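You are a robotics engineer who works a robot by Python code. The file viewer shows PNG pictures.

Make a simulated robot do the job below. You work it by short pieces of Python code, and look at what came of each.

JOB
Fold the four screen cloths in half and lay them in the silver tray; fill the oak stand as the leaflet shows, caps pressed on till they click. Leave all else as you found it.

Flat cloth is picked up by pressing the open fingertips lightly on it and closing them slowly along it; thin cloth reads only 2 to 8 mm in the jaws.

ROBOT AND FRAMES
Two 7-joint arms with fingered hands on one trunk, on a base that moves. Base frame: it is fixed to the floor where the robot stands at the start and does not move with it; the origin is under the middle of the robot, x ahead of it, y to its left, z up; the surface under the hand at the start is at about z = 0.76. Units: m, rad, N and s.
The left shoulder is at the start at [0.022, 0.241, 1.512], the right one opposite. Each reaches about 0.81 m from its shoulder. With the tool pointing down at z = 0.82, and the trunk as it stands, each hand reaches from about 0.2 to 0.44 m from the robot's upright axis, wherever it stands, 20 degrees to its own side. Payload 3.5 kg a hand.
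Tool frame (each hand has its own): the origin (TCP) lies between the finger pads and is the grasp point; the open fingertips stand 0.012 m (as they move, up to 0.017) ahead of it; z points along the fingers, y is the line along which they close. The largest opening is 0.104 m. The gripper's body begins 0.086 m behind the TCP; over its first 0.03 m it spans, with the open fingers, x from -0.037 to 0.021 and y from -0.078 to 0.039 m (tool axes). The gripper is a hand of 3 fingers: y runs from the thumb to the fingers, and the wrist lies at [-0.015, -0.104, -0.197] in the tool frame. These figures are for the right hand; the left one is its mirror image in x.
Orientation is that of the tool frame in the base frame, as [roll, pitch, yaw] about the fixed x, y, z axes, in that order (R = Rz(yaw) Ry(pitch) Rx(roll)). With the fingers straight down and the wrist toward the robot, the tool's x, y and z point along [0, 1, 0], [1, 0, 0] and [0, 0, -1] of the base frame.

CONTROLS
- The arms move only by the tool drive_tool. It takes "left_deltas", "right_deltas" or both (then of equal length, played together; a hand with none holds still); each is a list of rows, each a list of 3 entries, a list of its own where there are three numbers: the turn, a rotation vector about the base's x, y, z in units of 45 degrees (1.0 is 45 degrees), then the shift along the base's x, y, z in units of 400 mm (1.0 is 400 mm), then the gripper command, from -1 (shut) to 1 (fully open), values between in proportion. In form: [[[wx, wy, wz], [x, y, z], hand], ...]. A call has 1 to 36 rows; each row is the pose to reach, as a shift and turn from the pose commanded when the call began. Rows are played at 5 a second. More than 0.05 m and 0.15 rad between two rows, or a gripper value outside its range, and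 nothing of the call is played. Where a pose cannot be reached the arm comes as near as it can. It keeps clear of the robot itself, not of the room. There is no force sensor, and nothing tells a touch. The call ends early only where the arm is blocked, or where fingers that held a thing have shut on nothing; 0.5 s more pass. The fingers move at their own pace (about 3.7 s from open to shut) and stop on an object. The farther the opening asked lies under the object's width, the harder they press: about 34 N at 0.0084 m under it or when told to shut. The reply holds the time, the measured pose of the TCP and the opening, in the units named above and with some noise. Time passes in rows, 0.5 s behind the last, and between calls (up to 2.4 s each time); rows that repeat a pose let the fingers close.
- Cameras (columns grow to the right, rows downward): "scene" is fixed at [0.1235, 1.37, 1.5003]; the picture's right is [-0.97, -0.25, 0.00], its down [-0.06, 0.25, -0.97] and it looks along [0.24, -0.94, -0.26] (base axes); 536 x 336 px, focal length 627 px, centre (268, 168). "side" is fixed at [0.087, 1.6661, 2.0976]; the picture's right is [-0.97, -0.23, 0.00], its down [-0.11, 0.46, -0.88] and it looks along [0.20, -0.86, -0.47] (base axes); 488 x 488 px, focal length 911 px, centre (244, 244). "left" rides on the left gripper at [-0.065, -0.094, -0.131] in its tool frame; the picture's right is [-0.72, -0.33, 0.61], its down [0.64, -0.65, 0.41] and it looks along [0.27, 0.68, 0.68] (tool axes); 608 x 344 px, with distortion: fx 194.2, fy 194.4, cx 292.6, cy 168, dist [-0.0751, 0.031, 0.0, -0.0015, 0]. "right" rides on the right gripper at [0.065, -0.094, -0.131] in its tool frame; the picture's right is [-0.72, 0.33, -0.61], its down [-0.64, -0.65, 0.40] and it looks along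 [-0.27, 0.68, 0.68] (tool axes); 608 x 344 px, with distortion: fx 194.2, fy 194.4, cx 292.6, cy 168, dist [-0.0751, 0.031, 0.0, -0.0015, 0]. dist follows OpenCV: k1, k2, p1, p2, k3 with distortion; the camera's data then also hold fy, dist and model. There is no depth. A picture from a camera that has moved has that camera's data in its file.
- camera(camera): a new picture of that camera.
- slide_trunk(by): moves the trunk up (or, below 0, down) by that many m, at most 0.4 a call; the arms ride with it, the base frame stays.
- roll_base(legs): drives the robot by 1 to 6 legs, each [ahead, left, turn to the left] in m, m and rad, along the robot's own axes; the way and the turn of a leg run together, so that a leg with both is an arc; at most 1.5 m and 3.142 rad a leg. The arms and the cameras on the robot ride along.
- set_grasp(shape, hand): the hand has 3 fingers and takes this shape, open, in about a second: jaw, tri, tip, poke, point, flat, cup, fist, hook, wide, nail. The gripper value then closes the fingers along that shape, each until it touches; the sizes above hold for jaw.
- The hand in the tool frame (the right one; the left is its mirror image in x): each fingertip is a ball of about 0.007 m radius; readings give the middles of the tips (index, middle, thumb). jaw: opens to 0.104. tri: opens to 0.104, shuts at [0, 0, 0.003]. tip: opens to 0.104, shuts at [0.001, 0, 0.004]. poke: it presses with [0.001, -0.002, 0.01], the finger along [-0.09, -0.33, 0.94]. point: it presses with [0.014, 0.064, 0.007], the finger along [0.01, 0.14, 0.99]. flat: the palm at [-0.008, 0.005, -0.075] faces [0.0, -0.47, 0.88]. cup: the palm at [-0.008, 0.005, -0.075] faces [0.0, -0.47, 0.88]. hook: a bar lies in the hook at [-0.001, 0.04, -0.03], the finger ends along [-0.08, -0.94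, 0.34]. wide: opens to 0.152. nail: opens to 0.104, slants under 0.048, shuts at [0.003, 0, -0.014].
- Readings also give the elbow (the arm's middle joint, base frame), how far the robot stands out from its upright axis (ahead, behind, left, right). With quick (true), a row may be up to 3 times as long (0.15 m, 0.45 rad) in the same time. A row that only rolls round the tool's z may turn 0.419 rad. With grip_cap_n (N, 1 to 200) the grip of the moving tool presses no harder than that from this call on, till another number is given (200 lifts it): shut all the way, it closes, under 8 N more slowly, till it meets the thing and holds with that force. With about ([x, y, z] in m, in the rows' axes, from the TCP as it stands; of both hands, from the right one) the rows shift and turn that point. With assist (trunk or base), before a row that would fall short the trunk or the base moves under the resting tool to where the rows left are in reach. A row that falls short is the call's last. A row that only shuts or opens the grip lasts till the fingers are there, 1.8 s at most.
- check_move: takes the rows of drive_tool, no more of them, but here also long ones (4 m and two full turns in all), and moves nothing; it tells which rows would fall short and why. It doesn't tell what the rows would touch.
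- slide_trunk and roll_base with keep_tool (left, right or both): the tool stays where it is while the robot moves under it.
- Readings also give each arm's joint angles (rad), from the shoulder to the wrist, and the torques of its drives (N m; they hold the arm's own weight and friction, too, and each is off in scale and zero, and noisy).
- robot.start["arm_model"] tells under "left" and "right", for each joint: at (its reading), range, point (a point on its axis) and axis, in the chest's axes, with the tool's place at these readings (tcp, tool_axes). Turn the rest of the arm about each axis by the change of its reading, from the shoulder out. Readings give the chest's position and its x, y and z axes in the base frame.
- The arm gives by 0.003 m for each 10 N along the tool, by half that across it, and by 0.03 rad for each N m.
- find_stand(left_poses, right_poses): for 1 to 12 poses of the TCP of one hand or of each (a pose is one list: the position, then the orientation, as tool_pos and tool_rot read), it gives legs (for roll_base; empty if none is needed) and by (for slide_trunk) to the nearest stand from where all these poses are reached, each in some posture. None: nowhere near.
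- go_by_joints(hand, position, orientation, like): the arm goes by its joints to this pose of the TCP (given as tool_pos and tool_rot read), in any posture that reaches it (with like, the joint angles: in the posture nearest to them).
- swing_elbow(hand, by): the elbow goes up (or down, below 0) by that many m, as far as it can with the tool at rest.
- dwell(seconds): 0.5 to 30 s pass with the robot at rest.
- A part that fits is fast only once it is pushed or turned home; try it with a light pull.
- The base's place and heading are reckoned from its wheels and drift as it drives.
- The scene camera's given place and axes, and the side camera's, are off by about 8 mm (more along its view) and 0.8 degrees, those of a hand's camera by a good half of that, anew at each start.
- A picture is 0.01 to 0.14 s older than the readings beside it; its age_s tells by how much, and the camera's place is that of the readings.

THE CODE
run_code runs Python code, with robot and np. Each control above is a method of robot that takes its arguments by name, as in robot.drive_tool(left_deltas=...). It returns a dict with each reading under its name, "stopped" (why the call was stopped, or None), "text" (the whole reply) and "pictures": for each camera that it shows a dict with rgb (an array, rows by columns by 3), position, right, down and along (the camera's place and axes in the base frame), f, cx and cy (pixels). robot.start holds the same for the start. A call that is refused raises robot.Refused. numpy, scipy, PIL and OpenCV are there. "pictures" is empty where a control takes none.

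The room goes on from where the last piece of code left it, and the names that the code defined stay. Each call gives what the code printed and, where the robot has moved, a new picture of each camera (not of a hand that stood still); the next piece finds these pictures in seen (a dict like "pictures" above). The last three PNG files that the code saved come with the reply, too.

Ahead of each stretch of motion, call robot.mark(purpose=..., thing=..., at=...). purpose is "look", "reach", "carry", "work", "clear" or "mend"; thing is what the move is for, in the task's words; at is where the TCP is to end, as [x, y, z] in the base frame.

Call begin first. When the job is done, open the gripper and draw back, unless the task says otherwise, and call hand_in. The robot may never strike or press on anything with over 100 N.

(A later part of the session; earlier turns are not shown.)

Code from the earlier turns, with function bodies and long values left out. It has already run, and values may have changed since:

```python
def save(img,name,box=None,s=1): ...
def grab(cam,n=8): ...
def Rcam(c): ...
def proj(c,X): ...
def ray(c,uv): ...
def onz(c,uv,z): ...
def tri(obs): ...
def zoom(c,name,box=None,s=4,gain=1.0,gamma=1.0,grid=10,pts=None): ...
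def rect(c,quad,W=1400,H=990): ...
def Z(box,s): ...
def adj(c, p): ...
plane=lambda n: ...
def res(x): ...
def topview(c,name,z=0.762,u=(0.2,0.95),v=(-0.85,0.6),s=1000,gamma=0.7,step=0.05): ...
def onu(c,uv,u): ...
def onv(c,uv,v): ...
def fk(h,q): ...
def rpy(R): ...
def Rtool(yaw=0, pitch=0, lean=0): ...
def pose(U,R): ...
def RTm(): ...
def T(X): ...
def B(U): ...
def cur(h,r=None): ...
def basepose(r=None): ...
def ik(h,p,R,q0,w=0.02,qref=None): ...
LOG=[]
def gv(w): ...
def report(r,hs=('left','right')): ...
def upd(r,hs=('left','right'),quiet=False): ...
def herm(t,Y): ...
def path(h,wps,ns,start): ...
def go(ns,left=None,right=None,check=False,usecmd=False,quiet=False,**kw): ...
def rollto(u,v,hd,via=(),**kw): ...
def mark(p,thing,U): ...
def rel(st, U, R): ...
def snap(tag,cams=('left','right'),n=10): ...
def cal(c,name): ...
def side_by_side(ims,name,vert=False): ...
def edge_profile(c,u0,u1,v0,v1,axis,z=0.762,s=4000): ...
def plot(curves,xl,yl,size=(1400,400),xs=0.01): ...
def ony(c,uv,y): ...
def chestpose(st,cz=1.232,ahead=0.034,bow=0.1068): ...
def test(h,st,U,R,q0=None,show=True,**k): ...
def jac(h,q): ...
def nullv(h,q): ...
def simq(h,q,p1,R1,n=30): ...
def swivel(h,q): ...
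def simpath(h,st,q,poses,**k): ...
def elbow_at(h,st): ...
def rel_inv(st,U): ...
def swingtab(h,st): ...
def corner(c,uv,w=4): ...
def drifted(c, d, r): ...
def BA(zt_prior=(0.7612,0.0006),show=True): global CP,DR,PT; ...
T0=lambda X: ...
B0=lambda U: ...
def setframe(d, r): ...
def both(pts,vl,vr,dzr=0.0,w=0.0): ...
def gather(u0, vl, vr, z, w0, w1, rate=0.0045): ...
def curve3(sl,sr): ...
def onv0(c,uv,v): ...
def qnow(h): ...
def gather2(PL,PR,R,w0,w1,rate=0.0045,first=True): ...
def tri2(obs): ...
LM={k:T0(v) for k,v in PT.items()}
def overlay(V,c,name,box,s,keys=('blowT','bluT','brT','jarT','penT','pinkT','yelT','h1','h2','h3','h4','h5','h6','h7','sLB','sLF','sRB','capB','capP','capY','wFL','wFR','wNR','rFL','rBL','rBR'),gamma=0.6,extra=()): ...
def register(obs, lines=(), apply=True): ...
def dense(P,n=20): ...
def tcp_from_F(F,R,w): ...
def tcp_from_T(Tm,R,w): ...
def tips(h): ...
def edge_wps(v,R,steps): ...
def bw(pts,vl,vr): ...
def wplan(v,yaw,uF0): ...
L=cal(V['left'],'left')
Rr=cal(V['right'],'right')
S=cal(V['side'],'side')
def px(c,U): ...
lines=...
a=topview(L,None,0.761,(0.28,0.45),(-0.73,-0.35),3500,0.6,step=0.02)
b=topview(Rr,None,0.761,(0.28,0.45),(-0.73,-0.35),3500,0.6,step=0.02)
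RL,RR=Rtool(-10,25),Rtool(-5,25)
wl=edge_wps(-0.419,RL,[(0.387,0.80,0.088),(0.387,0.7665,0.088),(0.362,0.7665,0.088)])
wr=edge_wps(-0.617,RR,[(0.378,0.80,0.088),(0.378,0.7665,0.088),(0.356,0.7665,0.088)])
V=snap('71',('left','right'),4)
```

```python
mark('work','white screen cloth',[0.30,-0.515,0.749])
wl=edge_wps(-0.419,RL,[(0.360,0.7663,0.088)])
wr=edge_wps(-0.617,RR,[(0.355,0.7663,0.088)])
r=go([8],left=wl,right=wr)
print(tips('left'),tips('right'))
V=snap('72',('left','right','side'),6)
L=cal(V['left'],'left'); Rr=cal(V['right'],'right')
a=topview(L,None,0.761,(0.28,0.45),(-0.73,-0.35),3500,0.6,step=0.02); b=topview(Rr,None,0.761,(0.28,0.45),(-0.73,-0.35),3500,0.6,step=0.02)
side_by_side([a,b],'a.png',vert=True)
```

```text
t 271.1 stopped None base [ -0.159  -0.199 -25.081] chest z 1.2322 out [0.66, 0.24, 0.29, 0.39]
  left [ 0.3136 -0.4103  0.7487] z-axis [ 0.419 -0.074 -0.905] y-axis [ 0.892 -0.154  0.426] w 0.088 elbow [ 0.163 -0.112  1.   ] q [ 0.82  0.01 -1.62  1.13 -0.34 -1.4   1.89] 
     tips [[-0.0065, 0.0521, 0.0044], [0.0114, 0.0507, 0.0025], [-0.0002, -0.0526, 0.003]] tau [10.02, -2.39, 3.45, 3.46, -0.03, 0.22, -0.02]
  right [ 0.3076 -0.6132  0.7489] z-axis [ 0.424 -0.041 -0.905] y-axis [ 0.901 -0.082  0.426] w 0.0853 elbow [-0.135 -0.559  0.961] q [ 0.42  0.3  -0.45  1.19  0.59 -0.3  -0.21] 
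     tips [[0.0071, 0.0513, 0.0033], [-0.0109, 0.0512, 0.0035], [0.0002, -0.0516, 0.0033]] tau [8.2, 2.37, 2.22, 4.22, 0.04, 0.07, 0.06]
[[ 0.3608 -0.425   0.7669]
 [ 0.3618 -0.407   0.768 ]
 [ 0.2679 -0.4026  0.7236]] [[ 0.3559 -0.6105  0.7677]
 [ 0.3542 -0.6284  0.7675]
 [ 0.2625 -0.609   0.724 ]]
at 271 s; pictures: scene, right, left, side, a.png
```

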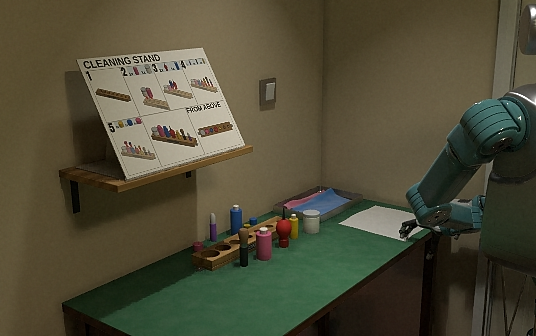

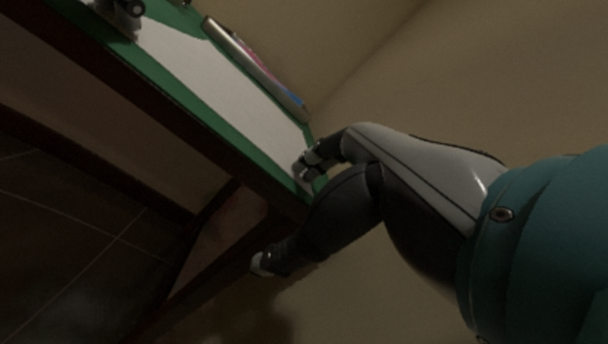

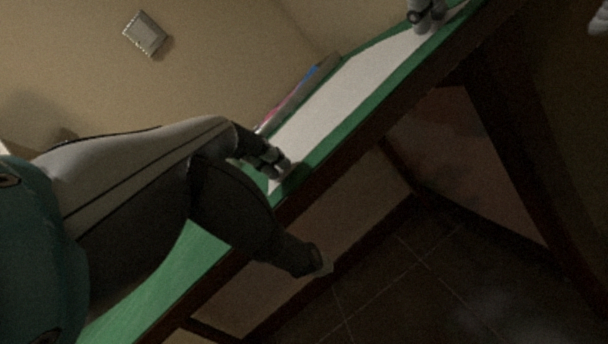

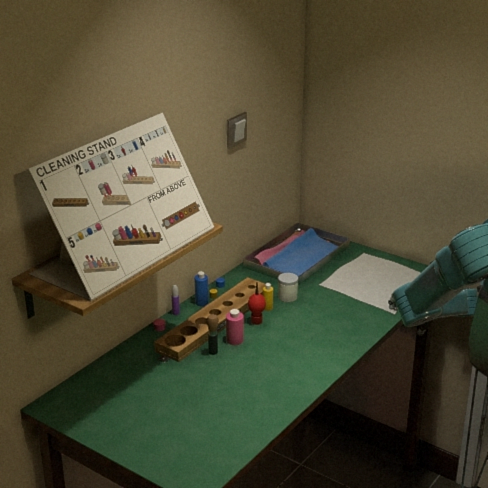

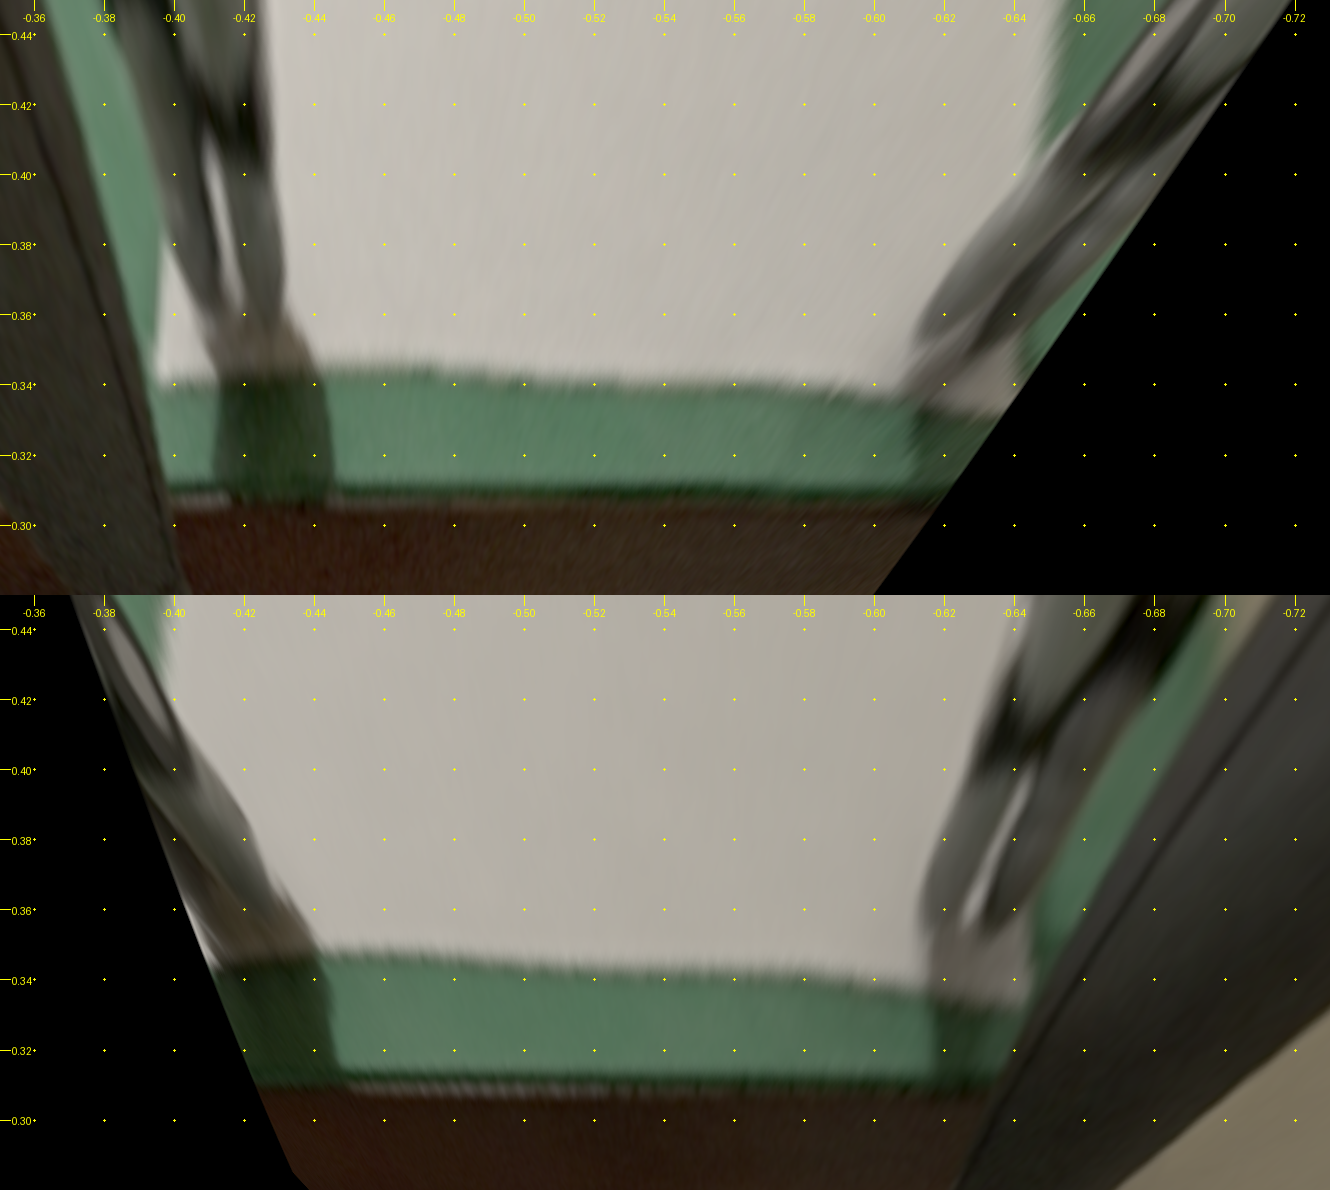

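```python
def show(t0,t1):
    for rd in LOG:
        t=rd.get('time_s',0)
        if t0<=t<=t1:
            s='%6.1f '%t
            for h in ('left','right'):
                p,R=cur(h,rd); tp=np.array(rd[h+'_fingertips'])@R.T+p
                s+='| %s w %.4f I(%.3f,%.3f,%.4f) M(%.3f,%.4f) T(%.3f,%.4f) tau0 %.1f '%(h[0],rd[h+'_gripper_width'],*tp[0],tp[1][0],tp[1][2],tp[2][0],tp[2][2],rd[h+'_joint torques'][0])
            print(s,(rd['stopped'] or '')[:70])
show(9,23); print(); show(78,108); print(); show(122,127); print(); show(188,204); print(); show(265,272)
```

```text
9.6 | l w 0.0623 I(0.532,0.380,0.8419) M(0.533,0.8429) T(0.456,0.8421) tau0 7.3 | r w 0.0611 I(0.522,0.203,0.8416) M(0.521,0.8413) T(0.447,0.8423) tau0 6.6  
  11.5 | l w 0.0623 I(0.531,0.387,0.7679) M(0.532,0.7690) T(0.456,0.7680) tau0 5.4 | r w 0.0611 I(0.522,0.213,0.7688) M(0.521,0.7685) T(0.447,0.7695) tau0 6.5  
  13.1 | l w 0.0648 I(0.532,0.386,0.7690) M(0.534,0.7687) T(0.453,0.7690) tau0 6.4 | r w 0.0601 I(0.524,0.214,0.7689) M(0.521,0.7686) T(0.446,0.7688) tau0 7.8  stopped in row 2 (left hand): the held thing left the tool; the comman
  20.3 | l w 0.0031 I(0.505,0.386,0.7688) M(0.502,0.7694) T(0.497,0.7722) tau0 3.9 | r w 0.0031 I(0.490,0.216,0.7705) M(0.492,0.7701) T(0.483,0.7720) tau0 5.6  
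  22.8 | l w 0.0022 I(0.503,0.386,0.9086) M(0.501,0.9104) T(0.495,0.9125) tau0 9.0 | r w 0.0022 I(0.493,0.215,0.9060) M(0.492,0.9079) T(0.477,0.9103) tau0 9.2  

  79.0 | l w 0.0434 I(0.481,-0.170,0.8116) M(0.480,0.8110) T(0.422,0.8119) tau0 15.9 | r w 0.0437 I(0.472,-0.339,0.8102) M(0.473,0.8111) T(0.414,0.8124) tau0 13.0  
  81.5 | l w 0.0301 I(0.477,-0.167,0.7684) M(0.477,0.7682) T(0.432,0.7689) tau0 14.0 | r w 0.0304 I(0.470,-0.347,0.7684) M(0.470,0.7688) T(0.423,0.7692) tau0 11.4  stopped in row 9 (left hand): the held thing left the tool; the comman
  84.5 | l w 0.0121 I(0.464,-0.166,0.7682) M(0.466,0.7681) T(0.443,0.7686) tau0 12.8 | r w 0.0112 I(0.457,-0.348,0.7682) M(0.459,0.7685) T(0.436,0.7693) tau0 9.7  
  89.6 | l w 0.0853 I(0.516,-0.168,0.7730) M(0.518,0.7733) T(0.418,0.7743) tau0 15.6 | r w 0.0843 I(0.509,-0.350,0.7728) M(0.509,0.7730) T(0.410,0.7734) tau0 13.0  
  99.9 | l w 0.0239 I(0.485,-0.167,0.7679) M(0.490,0.7678) T(0.460,0.7696) tau0 13.3 | r w 0.0450 I(0.491,-0.348,0.7687) M(0.491,0.7687) T(0.430,0.7691) tau0 12.7  stopped in row 13 (right hand): the held thing left the tool; the comm
 101.7 | l w 0.0065 I(0.481,-0.167,0.7690) M(0.479,0.7698) T(0.472,0.7739) tau0 14.9 | r w 0.0493 I(0.493,-0.350,0.8057) M(0.491,0.8059) T(0.428,0.8067) tau0 13.3  
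 103.6 | l w 0.0056 I(0.482,-0.174,0.8375) M(0.478,0.8383) T(0.472,0.8414) tau0 16.4 | r w 0.0493 I(0.493,-0.349,0.8051) M(0.491,0.8053) T(0.428,0.8061) tau0 13.1  
 107.7 | l w 0.0056 I(0.482,-0.174,0.8371) M(0.478,0.8379) T(0.472,0.8410) tau0 16.1 | r w 0.0053 I(0.483,-0.338,0.7701) M(0.474,0.7731) T(0.470,0.7755) tau0 13.4  

 123.7 | l w 0.1011 I(0.552,-0.193,0.7687) M(0.555,0.7675) T(0.435,0.7702) tau0 15.0 | r w 0.0025 I(0.519,-0.311,0.8912) M(0.508,0.8939) T(0.506,0.8965) tau0 14.9  
 126.6 | l w 0.0648 I(0.554,-0.189,0.7679) M(0.554,0.7677) T(0.472,0.7671) tau0 15.8 | r w 0.0025 I(0.519,-0.312,0.8914) M(0.508,0.8941) T(0.506,0.8967) tau0 15.0  

 188.7 | l w 0.0322 I(0.545,0.115,0.8707) M(0.544,0.8707) T(0.497,0.8614) tau0 17.3 | r w 0.0338 I(0.542,-0.053,0.8712) M(0.541,0.8704) T(0.495,0.8620) tau0 14.0  
 190.7 | l w 0.0787 I(0.520,0.112,0.7796) M(0.521,0.7800) T(0.427,0.7811) tau0 15.7 | r w 0.0766 I(0.507,-0.066,0.7797) M(0.507,0.7797) T(0.416,0.7805) tau0 12.8  
 196.8 | l w 0.0347 I(0.497,0.114,0.7680) M(0.503,0.7678) T(0.454,0.7700) tau0 12.7 | r w 0.0518 I(0.495,-0.068,0.7680) M(0.494,0.7693) T(0.427,0.7685) tau0 11.1  
 200.2 | l w 0.0043 I(0.482,0.111,0.7691) M(0.485,0.7699) T(0.476,0.7723) tau0 12.5 | r w 0.0071 I(0.473,-0.066,0.7696) M(0.471,0.7685) T(0.458,0.7721) tau0 10.7  
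 203.6 | l w 0.0034 I(0.391,0.102,0.9211) M(0.393,0.9207) T(0.385,0.9239) tau0 14.5 | r w 0.0068 I(0.393,-0.075,0.9213) M(0.391,0.9203) T(0.377,0.9217) tau0 10.6  

 266.1 | l w 0.0484 I(0.366,-0.446,0.8855) M(0.369,0.8851) T(0.308,0.8596) tau0 15.2 | r w 0.0493 I(0.350,-0.629,0.8842) M(0.349,0.8847) T(0.290,0.8593) tau0 11.7  
 269.0 | l w 0.0890 I(0.387,-0.426,0.7674) M(0.388,0.7681) T(0.294,0.7242) tau0 12.3 | r w 0.0868 I(0.378,-0.610,0.7679) M(0.377,0.7677) T(0.285,0.7244) tau0 10.5  
 271.1 | l w 0.0880 I(0.361,-0.425,0.7669) M(0.362,0.7680) T(0.268,0.7236) tau0 10.0 | r w 0.0853 I(0.356,-0.611,0.7677) M(0.354,0.7675) T(0.262,0.7240) tau0 8.2
at 271 s; pictures: none, as the robot has not moved
```

```python
R0_=Rtool(-3,0)
PL=np.array([0.443,-0.429,0.770]); PR=np.array([0.434,-0.617,0.770])
up=np.array([0,0,0.022])
wl=[(cur('left')[0]+[0.004,0,0.022],Rtool(-9,21),0.085),((PL+up+cur('left')[0]+[0,0,0.045])/2,Rtool(-6,10),0.078),(PL+up*0.7,R0_,0.07),(PL,R0_,0.07)]
wr=[(cur('right')[0]+[0.004,0,0.022],Rtool(-5,21),0.085),((PR+up+cur('right')[0]+[0,0,0.045])/2,Rtool(-4,10),0.078),(PR+up*0.7,R0_,0.07),(PR,R0_,0.07)]
go([2,4,4,3],check=True,left=wl,right=wr)
ST=tuple(basepose())
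for h,w in (('left',wl),('right',wr)):
    simpath(h,ST,qnow(h),[(a,b) for a,b,c in w])
    _,_,_,_,_,(P,Rs,G)=path(h,w,[2,4,4,3],cur(h))
    for p,R,g in zip(P,Rs,G):
        ww=(g+1)/2*0.104
        print('   T',(p-(ww/2+0.008)*R[:,1]+0.003*R[:,2]).round(3),'F',(p+(ww/2+0.007)*R[:,1]+0.004*R[:,2]).round(3))
```

```text
left hand would fall short: row 11, 12, 13 (row 11: the arm is stretched; short by 0.006 m and 0.0 rad; the last pose is in reach with the trunk moved by -0.1 m; with assist the robot looks for a place from which the rows are in reach)
right hand would fall short: row 8, 9, 10, 11, 12, 13 (row 8: the arm is stretched; short by 0.005 m and 0.017 rad; the last pose is in reach with the trunk moved by -0.15 m; with assist the robot looks for a place from which the rows are in reach)
left fingertips at the last pose, as now bent (base frame): [[0.307, -0.583, 0.765], [0.312, -0.567, 0.766], [0.214, -0.536, 0.766]]
right fingertips at the last pose, as now bent (base frame): [[0.238, -0.745, 0.765], [0.232, -0.761, 0.765], [0.141, -0.71, 0.766]]
  left [ 0.318 -0.41   0.771] q [ 0.86  0.04 -1.55  1.23 -0.24 -1.43  1.8 ] elbow [ 0.174 -0.106  1.01 ] wrist [ 0.15 -0.37  0.92] sw 66
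  left [ 0.378 -0.42   0.793] q [ 0.99  0.02 -1.39  1.05  0.05 -1.29  1.59] elbow [ 0.197 -0.124  1.043] wrist [ 0.24 -0.39  0.97] sw 65
  left [ 0.443 -0.429  0.785] q [ 69.24  52.34 -76.57 -50.94 416.21  12.84 523.58] elbow [0.117 0.243 1.353] wrist [0.08 0.35 1.61] sw -39
  left [ 0.443 -0.429  0.77 ] q [ 67.09  54.03 -77.09 -49.75 415.71  13.16 525.57] elbow [ 0.13  -0.236  1.094] wrist [ 0.32 -0.39  0.96] sw -93
   T [ 0.27  -0.403  0.734] F [ 0.362 -0.418  0.774]
   T [ 0.272 -0.403  0.75 ] F [ 0.365 -0.418  0.785]
   T [ 0.28  -0.405  0.76 ] F [ 0.373 -0.418  0.79 ]
   T [ 0.296 -0.408  0.77 ] F [ 0.388 -0.42   0.795]
   T [ 0.315 -0.411  0.777] F [ 0.407 -0.422  0.797]
   T [ 0.333 -0.415  0.782] F [ 0.424 -0.424  0.797]
   T [ 0.352 -0.418  0.784] F [ 0.442 -0.426  0.794]
   T [ 0.374 -0.422  0.785] F [ 0.463 -0.429  0.789]
   T [ 0.392 -0.425  0.784] F [ 0.479 -0.43   0.785]
   T [ 0.4   -0.427  0.782] F [ 0.485 -0.431  0.781]
   T [ 0.4   -0.427  0.777] F [ 0.485 -0.431  0.776]
   T [ 0.4   -0.427  0.77 ] F [ 0.485 -0.431  0.769]
   T [ 0.4   -0.427  0.767] F [ 0.485 -0.431  0.766]
  right [ 0.312 -0.613  0.771] q [ 0.46  0.28 -0.4   1.25  0.52 -0.49 -0.16] elbow [-0.128 -0.559  0.965] wrist [ 0.14 -0.61  0.92] sw 28
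  right [ 0.371 -0.615  0.793] q [ 0.79  0.15 -0.46  0.9   0.53 -0.69 -0.18] elbow [-0.036 -0.559  1.014] wrist [ 0.23 -0.62  0.97] sw 26
  right [ 0.434 -0.617  0.785] q [ 182.61   70.53  109.17   74.9   -62.2  -132.74   42.69] elbow [-0.35  -0.707  1.198] wrist [-0.3  -0.96  1.09] sw 110
  right [ 0.434 -0.617  0.77 ] q [ 144.86   48.56  110.18   20.85  -59.88 -133.32   -7.93] elbow [-0.121 -0.153  1.268] wrist [-0.4  -0.13  1.25] sw 100
   T [ 0.263 -0.609  0.735] F [ 0.356 -0.618  0.775]
   T [ 0.266 -0.609  0.75 ] F [ 0.359 -0.617  0.785]
   T [ 0.274 -0.61   0.76 ] F [ 0.367 -0.617  0.79 ]
   T [ 0.289 -0.61   0.77 ] F [ 0.382 -0.618  0.795]
   T [ 0.308 -0.611  0.777] F [ 0.4   -0.618  0.797]
   T [ 0.325 -0.612  0.782] F [ 0.417 -0.618  0.797]
   T [ 0.344 -0.613  0.784] F [ 0.434 -0.619  0.794]
   T [ 0.365 -0.614  0.785] F [ 0.454 -0.619  0.789]
   T [ 0.383 -0.614  0.784] F [ 0.47  -0.619  0.785]
   T [ 0.391 -0.615  0.782] F [ 0.476 -0.619  0.781]
   T [ 0.391 -0.615  0.777] F [ 0.476 -0.619  0.776]
   T [ 0.391 -0.615  0.77 ] F [ 0.476 -0.619  0.769]
   T [ 0.391 -0.615  0.767] F [ 0.476 -0.619  0.766]
at 271 s; pictures: scene, side
```

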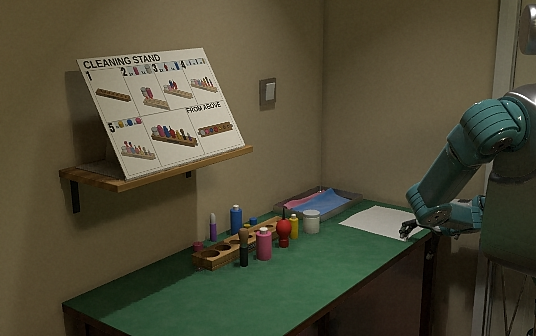

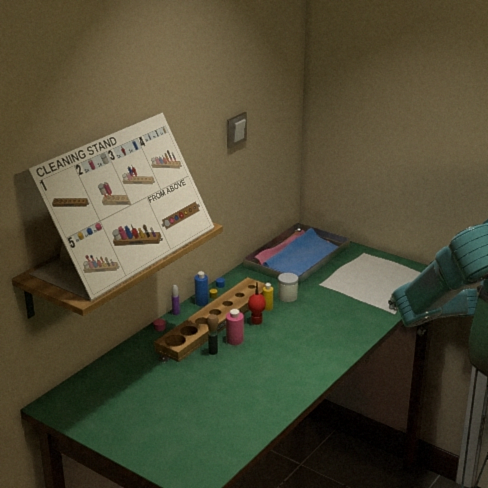

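```python
mark('work','white screen cloth',[0.275,-0.515,0.749])
wl=edge_wps(-0.419,RL,[(0.3595,0.7672,0.088),(0.3515,0.7672,0.088)])
wr=edge_wps(-0.617,RR,[(0.3545,0.7672,0.088),(0.3465,0.7672,0.088)])
r=go([2,14],left=wl,right=wr)
print(tips('left'),tips('right'))
V=snap('73',('left','right','side'),6)
L=cal(V['left'],'left'); Rr=cal(V['right'],'right')
a=topview(L,None,0.761,(0.28,0.45),(-0.73,-0.35),3500,0.6,step=0.02); b=topview(Rr,None,0.761,(0.28,0.45),(-0.73,-0.35),3500,0.6,step=0.02)
side_by_side([a,b],'a.png',vert=True)
```

```text
t 274.4 stopped None base [ -0.159  -0.199 -25.081] chest z 1.2325 out [0.65, 0.24, 0.29, 0.39]
  left [ 0.3037 -0.4112  0.7494] z-axis [ 0.419 -0.072 -0.905] y-axis [ 0.89  -0.165  0.426] w 0.0883 elbow [ 0.164 -0.113  1.001] q [ 0.82  0.   -1.65  1.16 -0.33 -1.43  1.9 ] 
     tips [[-0.0056, 0.0517, 0.0045], [0.0111, 0.0504, 0.0049], [-0.0002, -0.0526, 0.003]] tau [10.11, -2.19, 3.75, 3.14, -0.07, -0.11, -0.08]
  right [ 0.2984 -0.6124  0.7487] z-axis [ 0.422 -0.034 -0.906] y-axis [ 0.902 -0.085  0.424] w 0.0865 elbow [-0.145 -0.559  0.959] q [ 0.39  0.31 -0.44  1.23  0.59 -0.31 -0.2 ] 
     tips [[0.0071, 0.0513, 0.0033], [-0.0117, 0.052, 0.004], [0.0002, -0.0516, 0.0033]] tau [7.4, 2.4, 1.99, 3.95, 0.06, -0.08, 0.06]
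[[ 0.3506 -0.4256  0.7673]
 [ 0.3526 -0.409   0.7665]
 [ 0.2581 -0.403   0.7243]] [[ 0.3467 -0.6097  0.7675]
 [ 0.3459 -0.6286  0.7671]
 [ 0.2533 -0.6079  0.7238]]
at 274 s; pictures: scene, right, left, side, a.png
```

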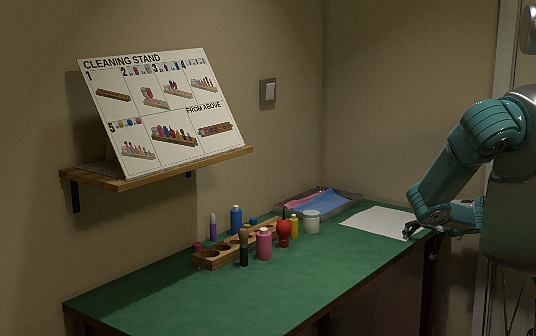

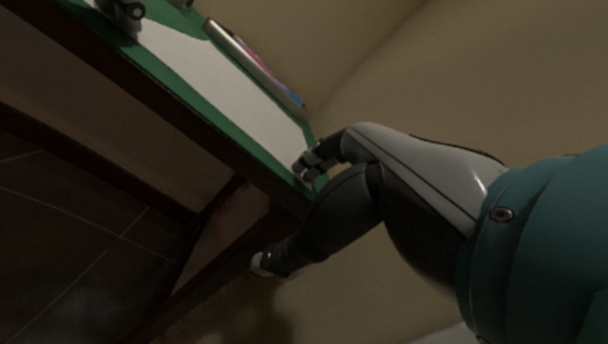

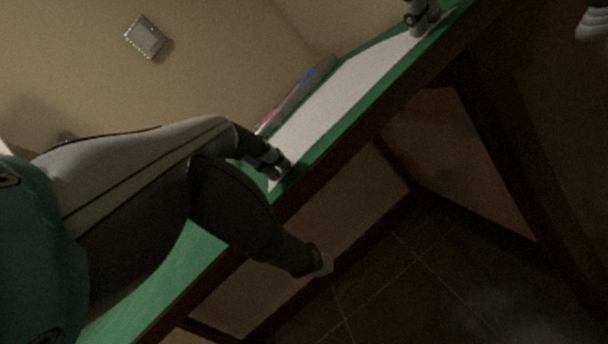

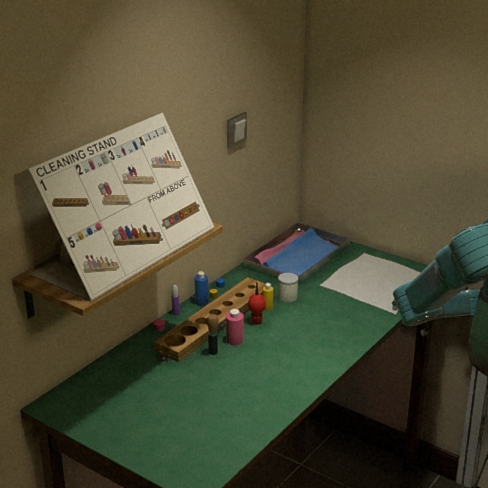

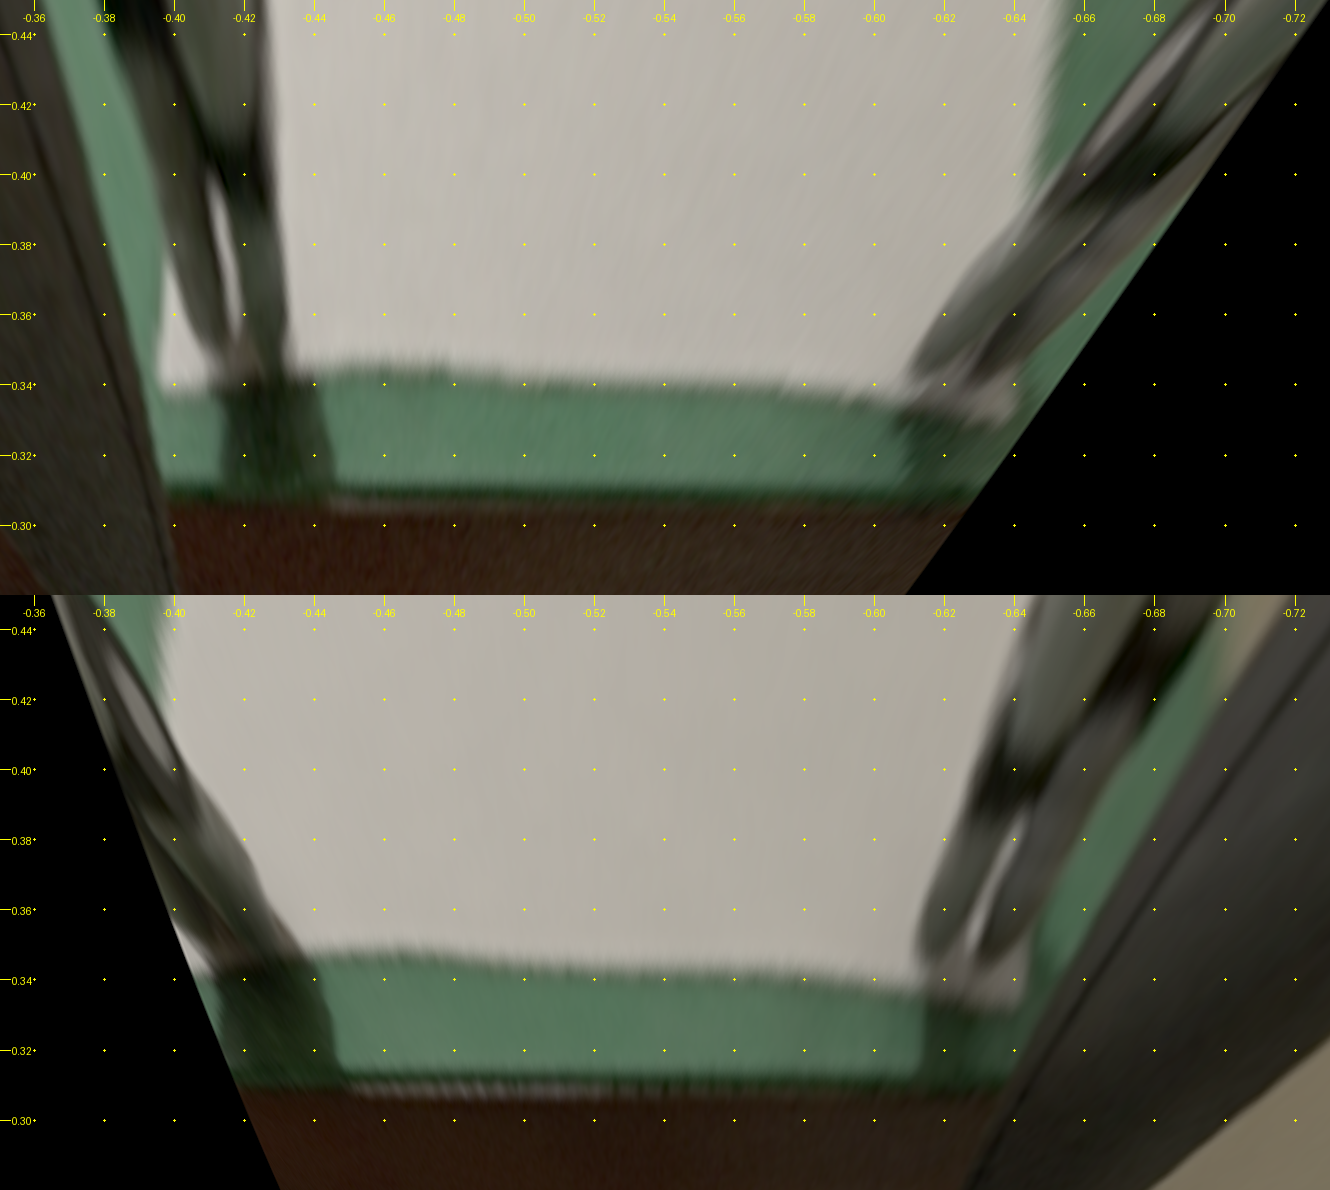

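```python
b=basepose(); ST=(b[0]+0.085,b[1],b[2])
PL=np.array([0.443,-0.429,0.770]); PR=np.array([0.434,-0.617,0.770])
up=np.array([0,0,0.022])
wl=[(cur('left')[0]+[0.004,0,0.024],Rtool(-9,20),0.085),(*rel(ST,PL+up,R0_),0.072),(*rel(ST,PL,R0_),0.072)]
wr=[(cur('right')[0]+[0.004,0,0.024],Rtool(-5,20),0.085),(*rel(ST,PR+up,R0_),0.072),(*rel(ST,PR,R0_),0.072)]
c=go([2,5,3],check=True,left=wl,right=wr)
for h,w in (('left',wl),('right',wr)):
    simpath(h,tuple(b),qnow(h),[(a,b_) for a,b_,c in w])
    _,_,_,_,_,(P,Rs,G)=path(h,w[:2],[2,5],cur(h))
    for p,R,g in zip(P,Rs,G):
        ww=(g+1)/2*0.104
        print('   T',(p-(ww/2+0.008)*R[:,1]+0.003*R[:,2]).round(3),'F',(p+(ww/2+0.007)*R[:,1]+0.004*R[:,2]).round(3))
```

```text
every row is in reach
left fingertips at the last pose, as now bent (base frame): [[0.227, -0.553, 0.764], [0.232, -0.537, 0.764], [0.134, -0.507, 0.766]]
right fingertips at the last pose, as now bent (base frame): [[0.159, -0.716, 0.765], [0.153, -0.732, 0.765], [0.062, -0.682, 0.767]]
  left [ 0.308 -0.411  0.773] q [ 0.87  0.04 -1.57  1.26 -0.21 -1.46  1.8 ] elbow [ 0.175 -0.107  1.012] wrist [ 0.15 -0.37  0.92] sw 66
  left [ 0.358 -0.429  0.792] q [ 1.02 -0.04 -1.32  0.97  0.22 -1.32  1.51] elbow [ 0.193 -0.143  1.052] wrist [ 0.25 -0.41  0.99] sw 62
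  left [ 0.358 -0.429  0.77 ] q [ 1.   -0.08 -1.33  0.88  0.21 -1.25  1.52] elbow [ 0.184 -0.15   1.048] wrist [ 0.25 -0.41  0.97] sw 62
   T [ 0.26  -0.403  0.737] F [ 0.352 -0.419  0.776]
   T [ 0.262 -0.404  0.753] F [ 0.355 -0.419  0.787]
   T [ 0.269 -0.407  0.763] F [ 0.362 -0.42   0.789]
   T [ 0.281 -0.412  0.772] F [ 0.374 -0.423  0.789]
   T [ 0.296 -0.419  0.781] F [ 0.387 -0.426  0.789]
   T [ 0.308 -0.424  0.787] F [ 0.398 -0.43   0.788]
   T [ 0.314 -0.427  0.789] F [ 0.401 -0.431  0.788]
  right [ 0.302 -0.612  0.773] q [ 0.44  0.29 -0.39  1.3   0.5  -0.53 -0.14] elbow [-0.136 -0.559  0.962] wrist [ 0.14 -0.61  0.92] sw 28
  right [ 0.349 -0.617  0.792] q [ 0.85  0.16 -0.47  0.89  0.52 -0.9  -0.17] elbow [-0.026 -0.564  1.026] wrist [ 0.24 -0.63  0.99] sw 27
  right [ 0.349 -0.617  0.77 ] q [ 0.86  0.13 -0.47  0.77  0.54 -0.81 -0.22] elbow [-0.021 -0.558  1.028] wrist [ 0.24 -0.63  0.97] sw 27
   T [ 0.254 -0.608  0.736] F [ 0.347 -0.617  0.775]
   T [ 0.256 -0.608  0.753] F [ 0.35  -0.617  0.786]
   T [ 0.263 -0.609  0.762] F [ 0.356 -0.617  0.788]
   T [ 0.275 -0.611  0.772] F [ 0.368 -0.617  0.789]
   T [ 0.288 -0.612  0.781] F [ 0.38  -0.618  0.789]
   T [ 0.3   -0.614  0.787] F [ 0.389 -0.619  0.788]
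   T [ 0.305 -0.615  0.789] F [ 0.392 -0.619  0.788]
at 274 s; pictures: scene, side
```

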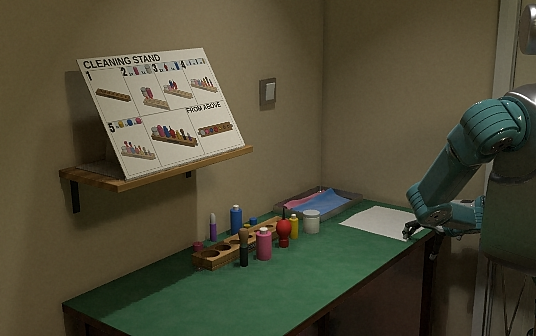

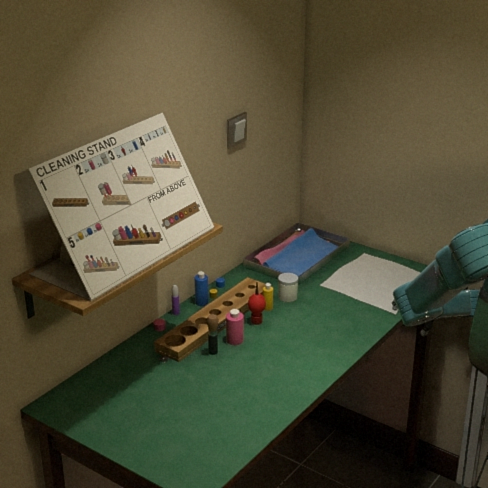

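```python
mark('mend','white screen cloth',(PL+PR)/2)
r=go([2,5],left=wl[:2],right=wr[:2])
r=rollto(*ST)
V=snap('74',('left','right'),6)
L=cal(V['left'],'left'); Rr=cal(V['right'],'right')
a=topview(L,None,0.761,(0.28,0.68),(-0.73,-0.35),1800,0.6); b=topview(Rr,None,0.761,(0.28,0.68),(-0.73,-0.35),1800,0.6)
side_by_side([a,b],'a.png')
```

```text
t 277.0 stopped None base [ -0.159  -0.199 -25.081] chest z 1.2325 out [0.71, 0.24, 0.3, 0.34]
  left [ 0.3576 -0.4289  0.7906] z-axis [-0.006 -0.004 -1.   ] y-axis [ 0.998 -0.056 -0.006] w 0.0722 elbow [ 0.197 -0.14   1.047] q [ 1.   -0.03 -1.29  1.01  0.2  -1.34  1.5 ] 
     tips [[-0.0057, 0.0426, 0.0039], [0.0112, 0.043, 0.0042], [0.0003, -0.0436, 0.0033]] tau [16.65, -2.15, 4.56, 3.64, -0.63, 0.11, -0.02]
  right [ 0.3503 -0.6178  0.7912] z-axis [-0.004  0.    -1.   ] y-axis [ 0.999 -0.052 -0.004] w 0.0707 elbow [-0.025 -0.566  1.023] q [ 0.83  0.16 -0.47  0.91  0.52 -0.91 -0.17] 
     tips [[0.0064, 0.044, 0.0044], [-0.0104, 0.0429, 0.0042], [-0.0001, -0.0446, 0.0029]] tau [15.48, 0.55, 2.49, 5.97, 0.16, 0.49, 0.05]
t 278.4 stopped None base [ -0.073  -0.197 -25.195] chest z 1.2325 out [0.71, 0.24, 0.3, 0.34]
  left [ 0.443  -0.4288  0.7902] z-axis [-0.007 -0.004 -1.   ] y-axis [ 0.999 -0.054 -0.007] w 0.0722 elbow [ 0.281 -0.14   1.046] q [ 1.   -0.03 -1.29  1.01  0.2  -1.34  1.5 ] 
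     tips [[-0.0057, 0.0426, 0.0039], [0.0112, 0.043, 0.0042], [0.0003, -0.0436, 0.0033]] tau [16.56, -1.74, 4.54, 3.7, -0.6, 0.06, -0.03]
  right [ 0.4361 -0.6176  0.7906] z-axis [-0.004  0.    -1.   ] y-axis [ 0.999 -0.051 -0.004] w 0.0707 elbow [ 0.06  -0.566  1.023] q [ 0.83  0.16 -0.47  0.91  0.52 -0.9  -0.17] 
     tips [[0.0064, 0.044, 0.0044], [-0.0104, 0.0429, 0.0042], [-0.0001, -0.0446, 0.0029]] tau [15.1, 0.4, 2.49, 5.81, 0.13, 0.52, 0.09]
at 278 s; pictures: scene, right, left, side, a.png
```

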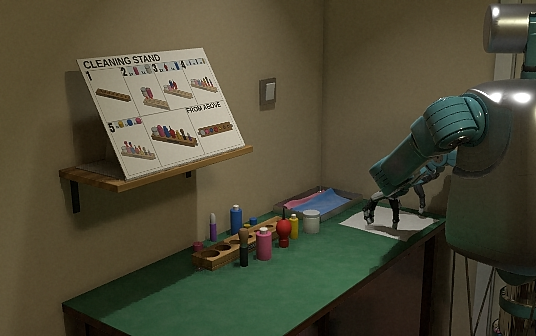

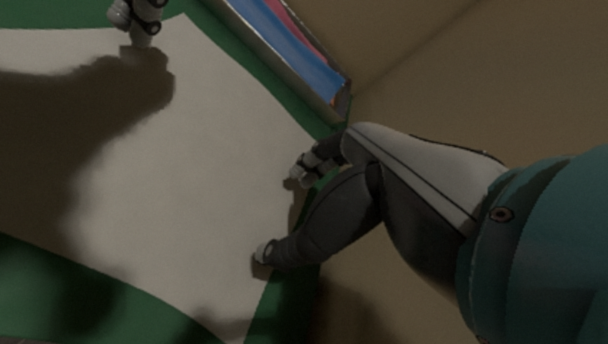

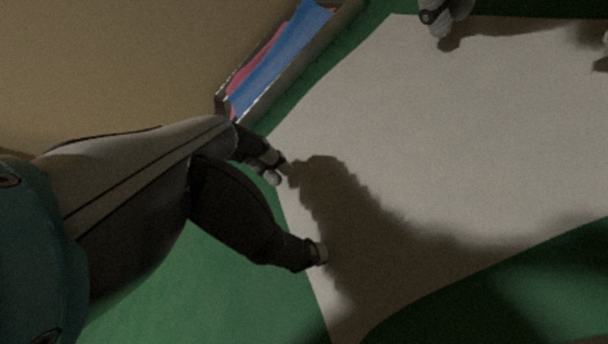

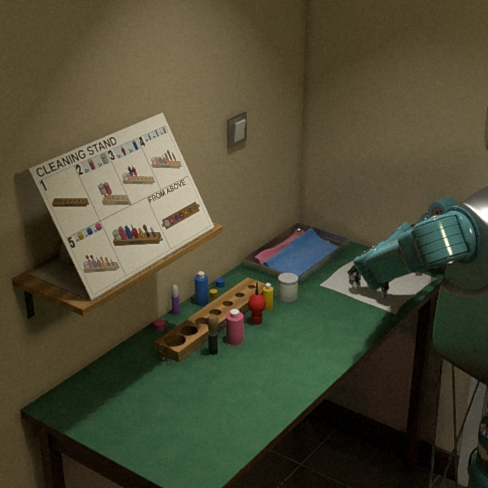

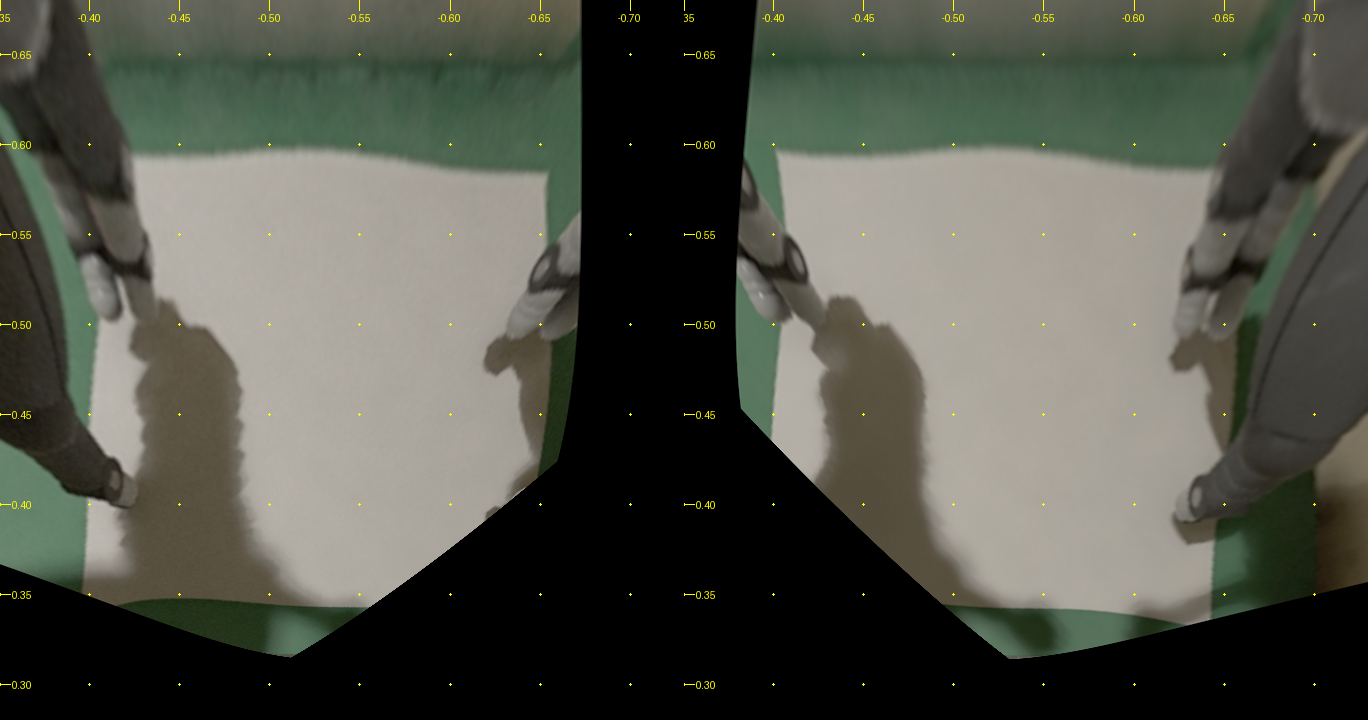

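```python
mark('reach','white screen cloth',(PL+PR)/2)
PR=np.array([0.435,-0.619,0.770])
r=gather2(PL,PR,R0_,0.072,0.036,rate=0.002)
print(tips('left'),tips('right'))
V=snap('75',('left','right'),6)
L=cal(V['left'],'left'); Rr=cal(V['right'],'right')
a=topview(L,None,0.761,(0.28,0.68),(-0.73,-0.35),1800,0.6); b=topview(Rr,None,0.761,(0.28,0.68),(-0.73,-0.35),1800,0.6)
side_by_side([a,b],'a.png')
```

```text
t 283.9 stopped stopped in row 11 (left hand): the held thing left the tool; the commanded pose is now the measured one base [ -0.072  -0.197 -25.195] chest z 1.2328 out [0.71, 0.24, 0.3, 0.34]
  left [ 0.4412 -0.429   0.7725] z-axis [ 0.004  0.003 -1.   ] y-axis [ 0.999 -0.054  0.004] w 0.057 elbow [ 0.281 -0.148  1.052] q [ 1.02 -0.06 -1.41  0.92  0.26 -1.28  1.57] 
     tips [[-0.0056, 0.0364, 0.0038], [0.0109, 0.0362, 0.004], [0.0001, -0.036, 0.0032]] tau [16.31, -1.46, 4.38, 2.34, -0.61, 0.08, -0.06]
  right [ 0.4343 -0.619   0.7721] z-axis [ 0.001 -0.002 -1.   ] y-axis [ 0.999 -0.051  0.002] w 0.0589 elbow [ 0.063 -0.562  1.023] q [ 0.83  0.15 -0.47  0.83  0.53 -0.83 -0.21] 
     tips [[0.0066, 0.0359, 0.0037], [-0.0112, 0.0352, 0.0034], [0.0002, -0.0402, 0.003]] tau [13.68, 0.53, 2.06, 5.19, 0.04, 0.64, 0.09]
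t 286.5 stopped stopped in row 3 (left hand): the held thing left the tool; the commanded pose is now the measured one base [ -0.072  -0.197 -25.195] chest z 1.2326 out [0.71, 0.24, 0.3, 0.34]
  left [ 0.4446 -0.4295  0.7724] z-axis [-0.001 -0.002 -1.   ] y-axis [ 0.999 -0.054 -0.   ] w 0.0567 elbow [ 0.284 -0.149  1.055] q [ 1.04 -0.05 -1.44  0.92  0.29 -1.26  1.58] 
     tips [[-0.0059, 0.0345, 0.0039], [0.0109, 0.0362, 0.004], [0.0005, -0.0385, 0.0033]] tau [16.44, -1.52, 4.23, 2.55, -0.7, 0.09, 0.0]
  right [ 0.4362 -0.6188  0.7717] z-axis [-0.001 -0.002 -1.   ] y-axis [ 0.999 -0.051 -0.   ] w 0.0372 elbow [ 0.066 -0.561  1.025] q [ 0.84  0.14 -0.47  0.81  0.54 -0.83 -0.21] 
     tips [[0.0057, 0.0217, 0.0027], [-0.0109, 0.0271, 0.0027], [0.001, -0.0164, 0.0007]] tau [15.76, -0.36, 2.25, 5.24, 0.22, 0.68, 0.03]
[[ 0.4787 -0.4372  0.7685]
 [ 0.4813 -0.4205  0.7684]
 [ 0.4062 -0.4269  0.7691]] [[ 0.4582 -0.6142  0.769 ]
 [ 0.4628 -0.6311  0.769 ]
 [ 0.4199 -0.617   0.771 ]]
at 287 s; pictures: scene, right, left, side, a.png
```

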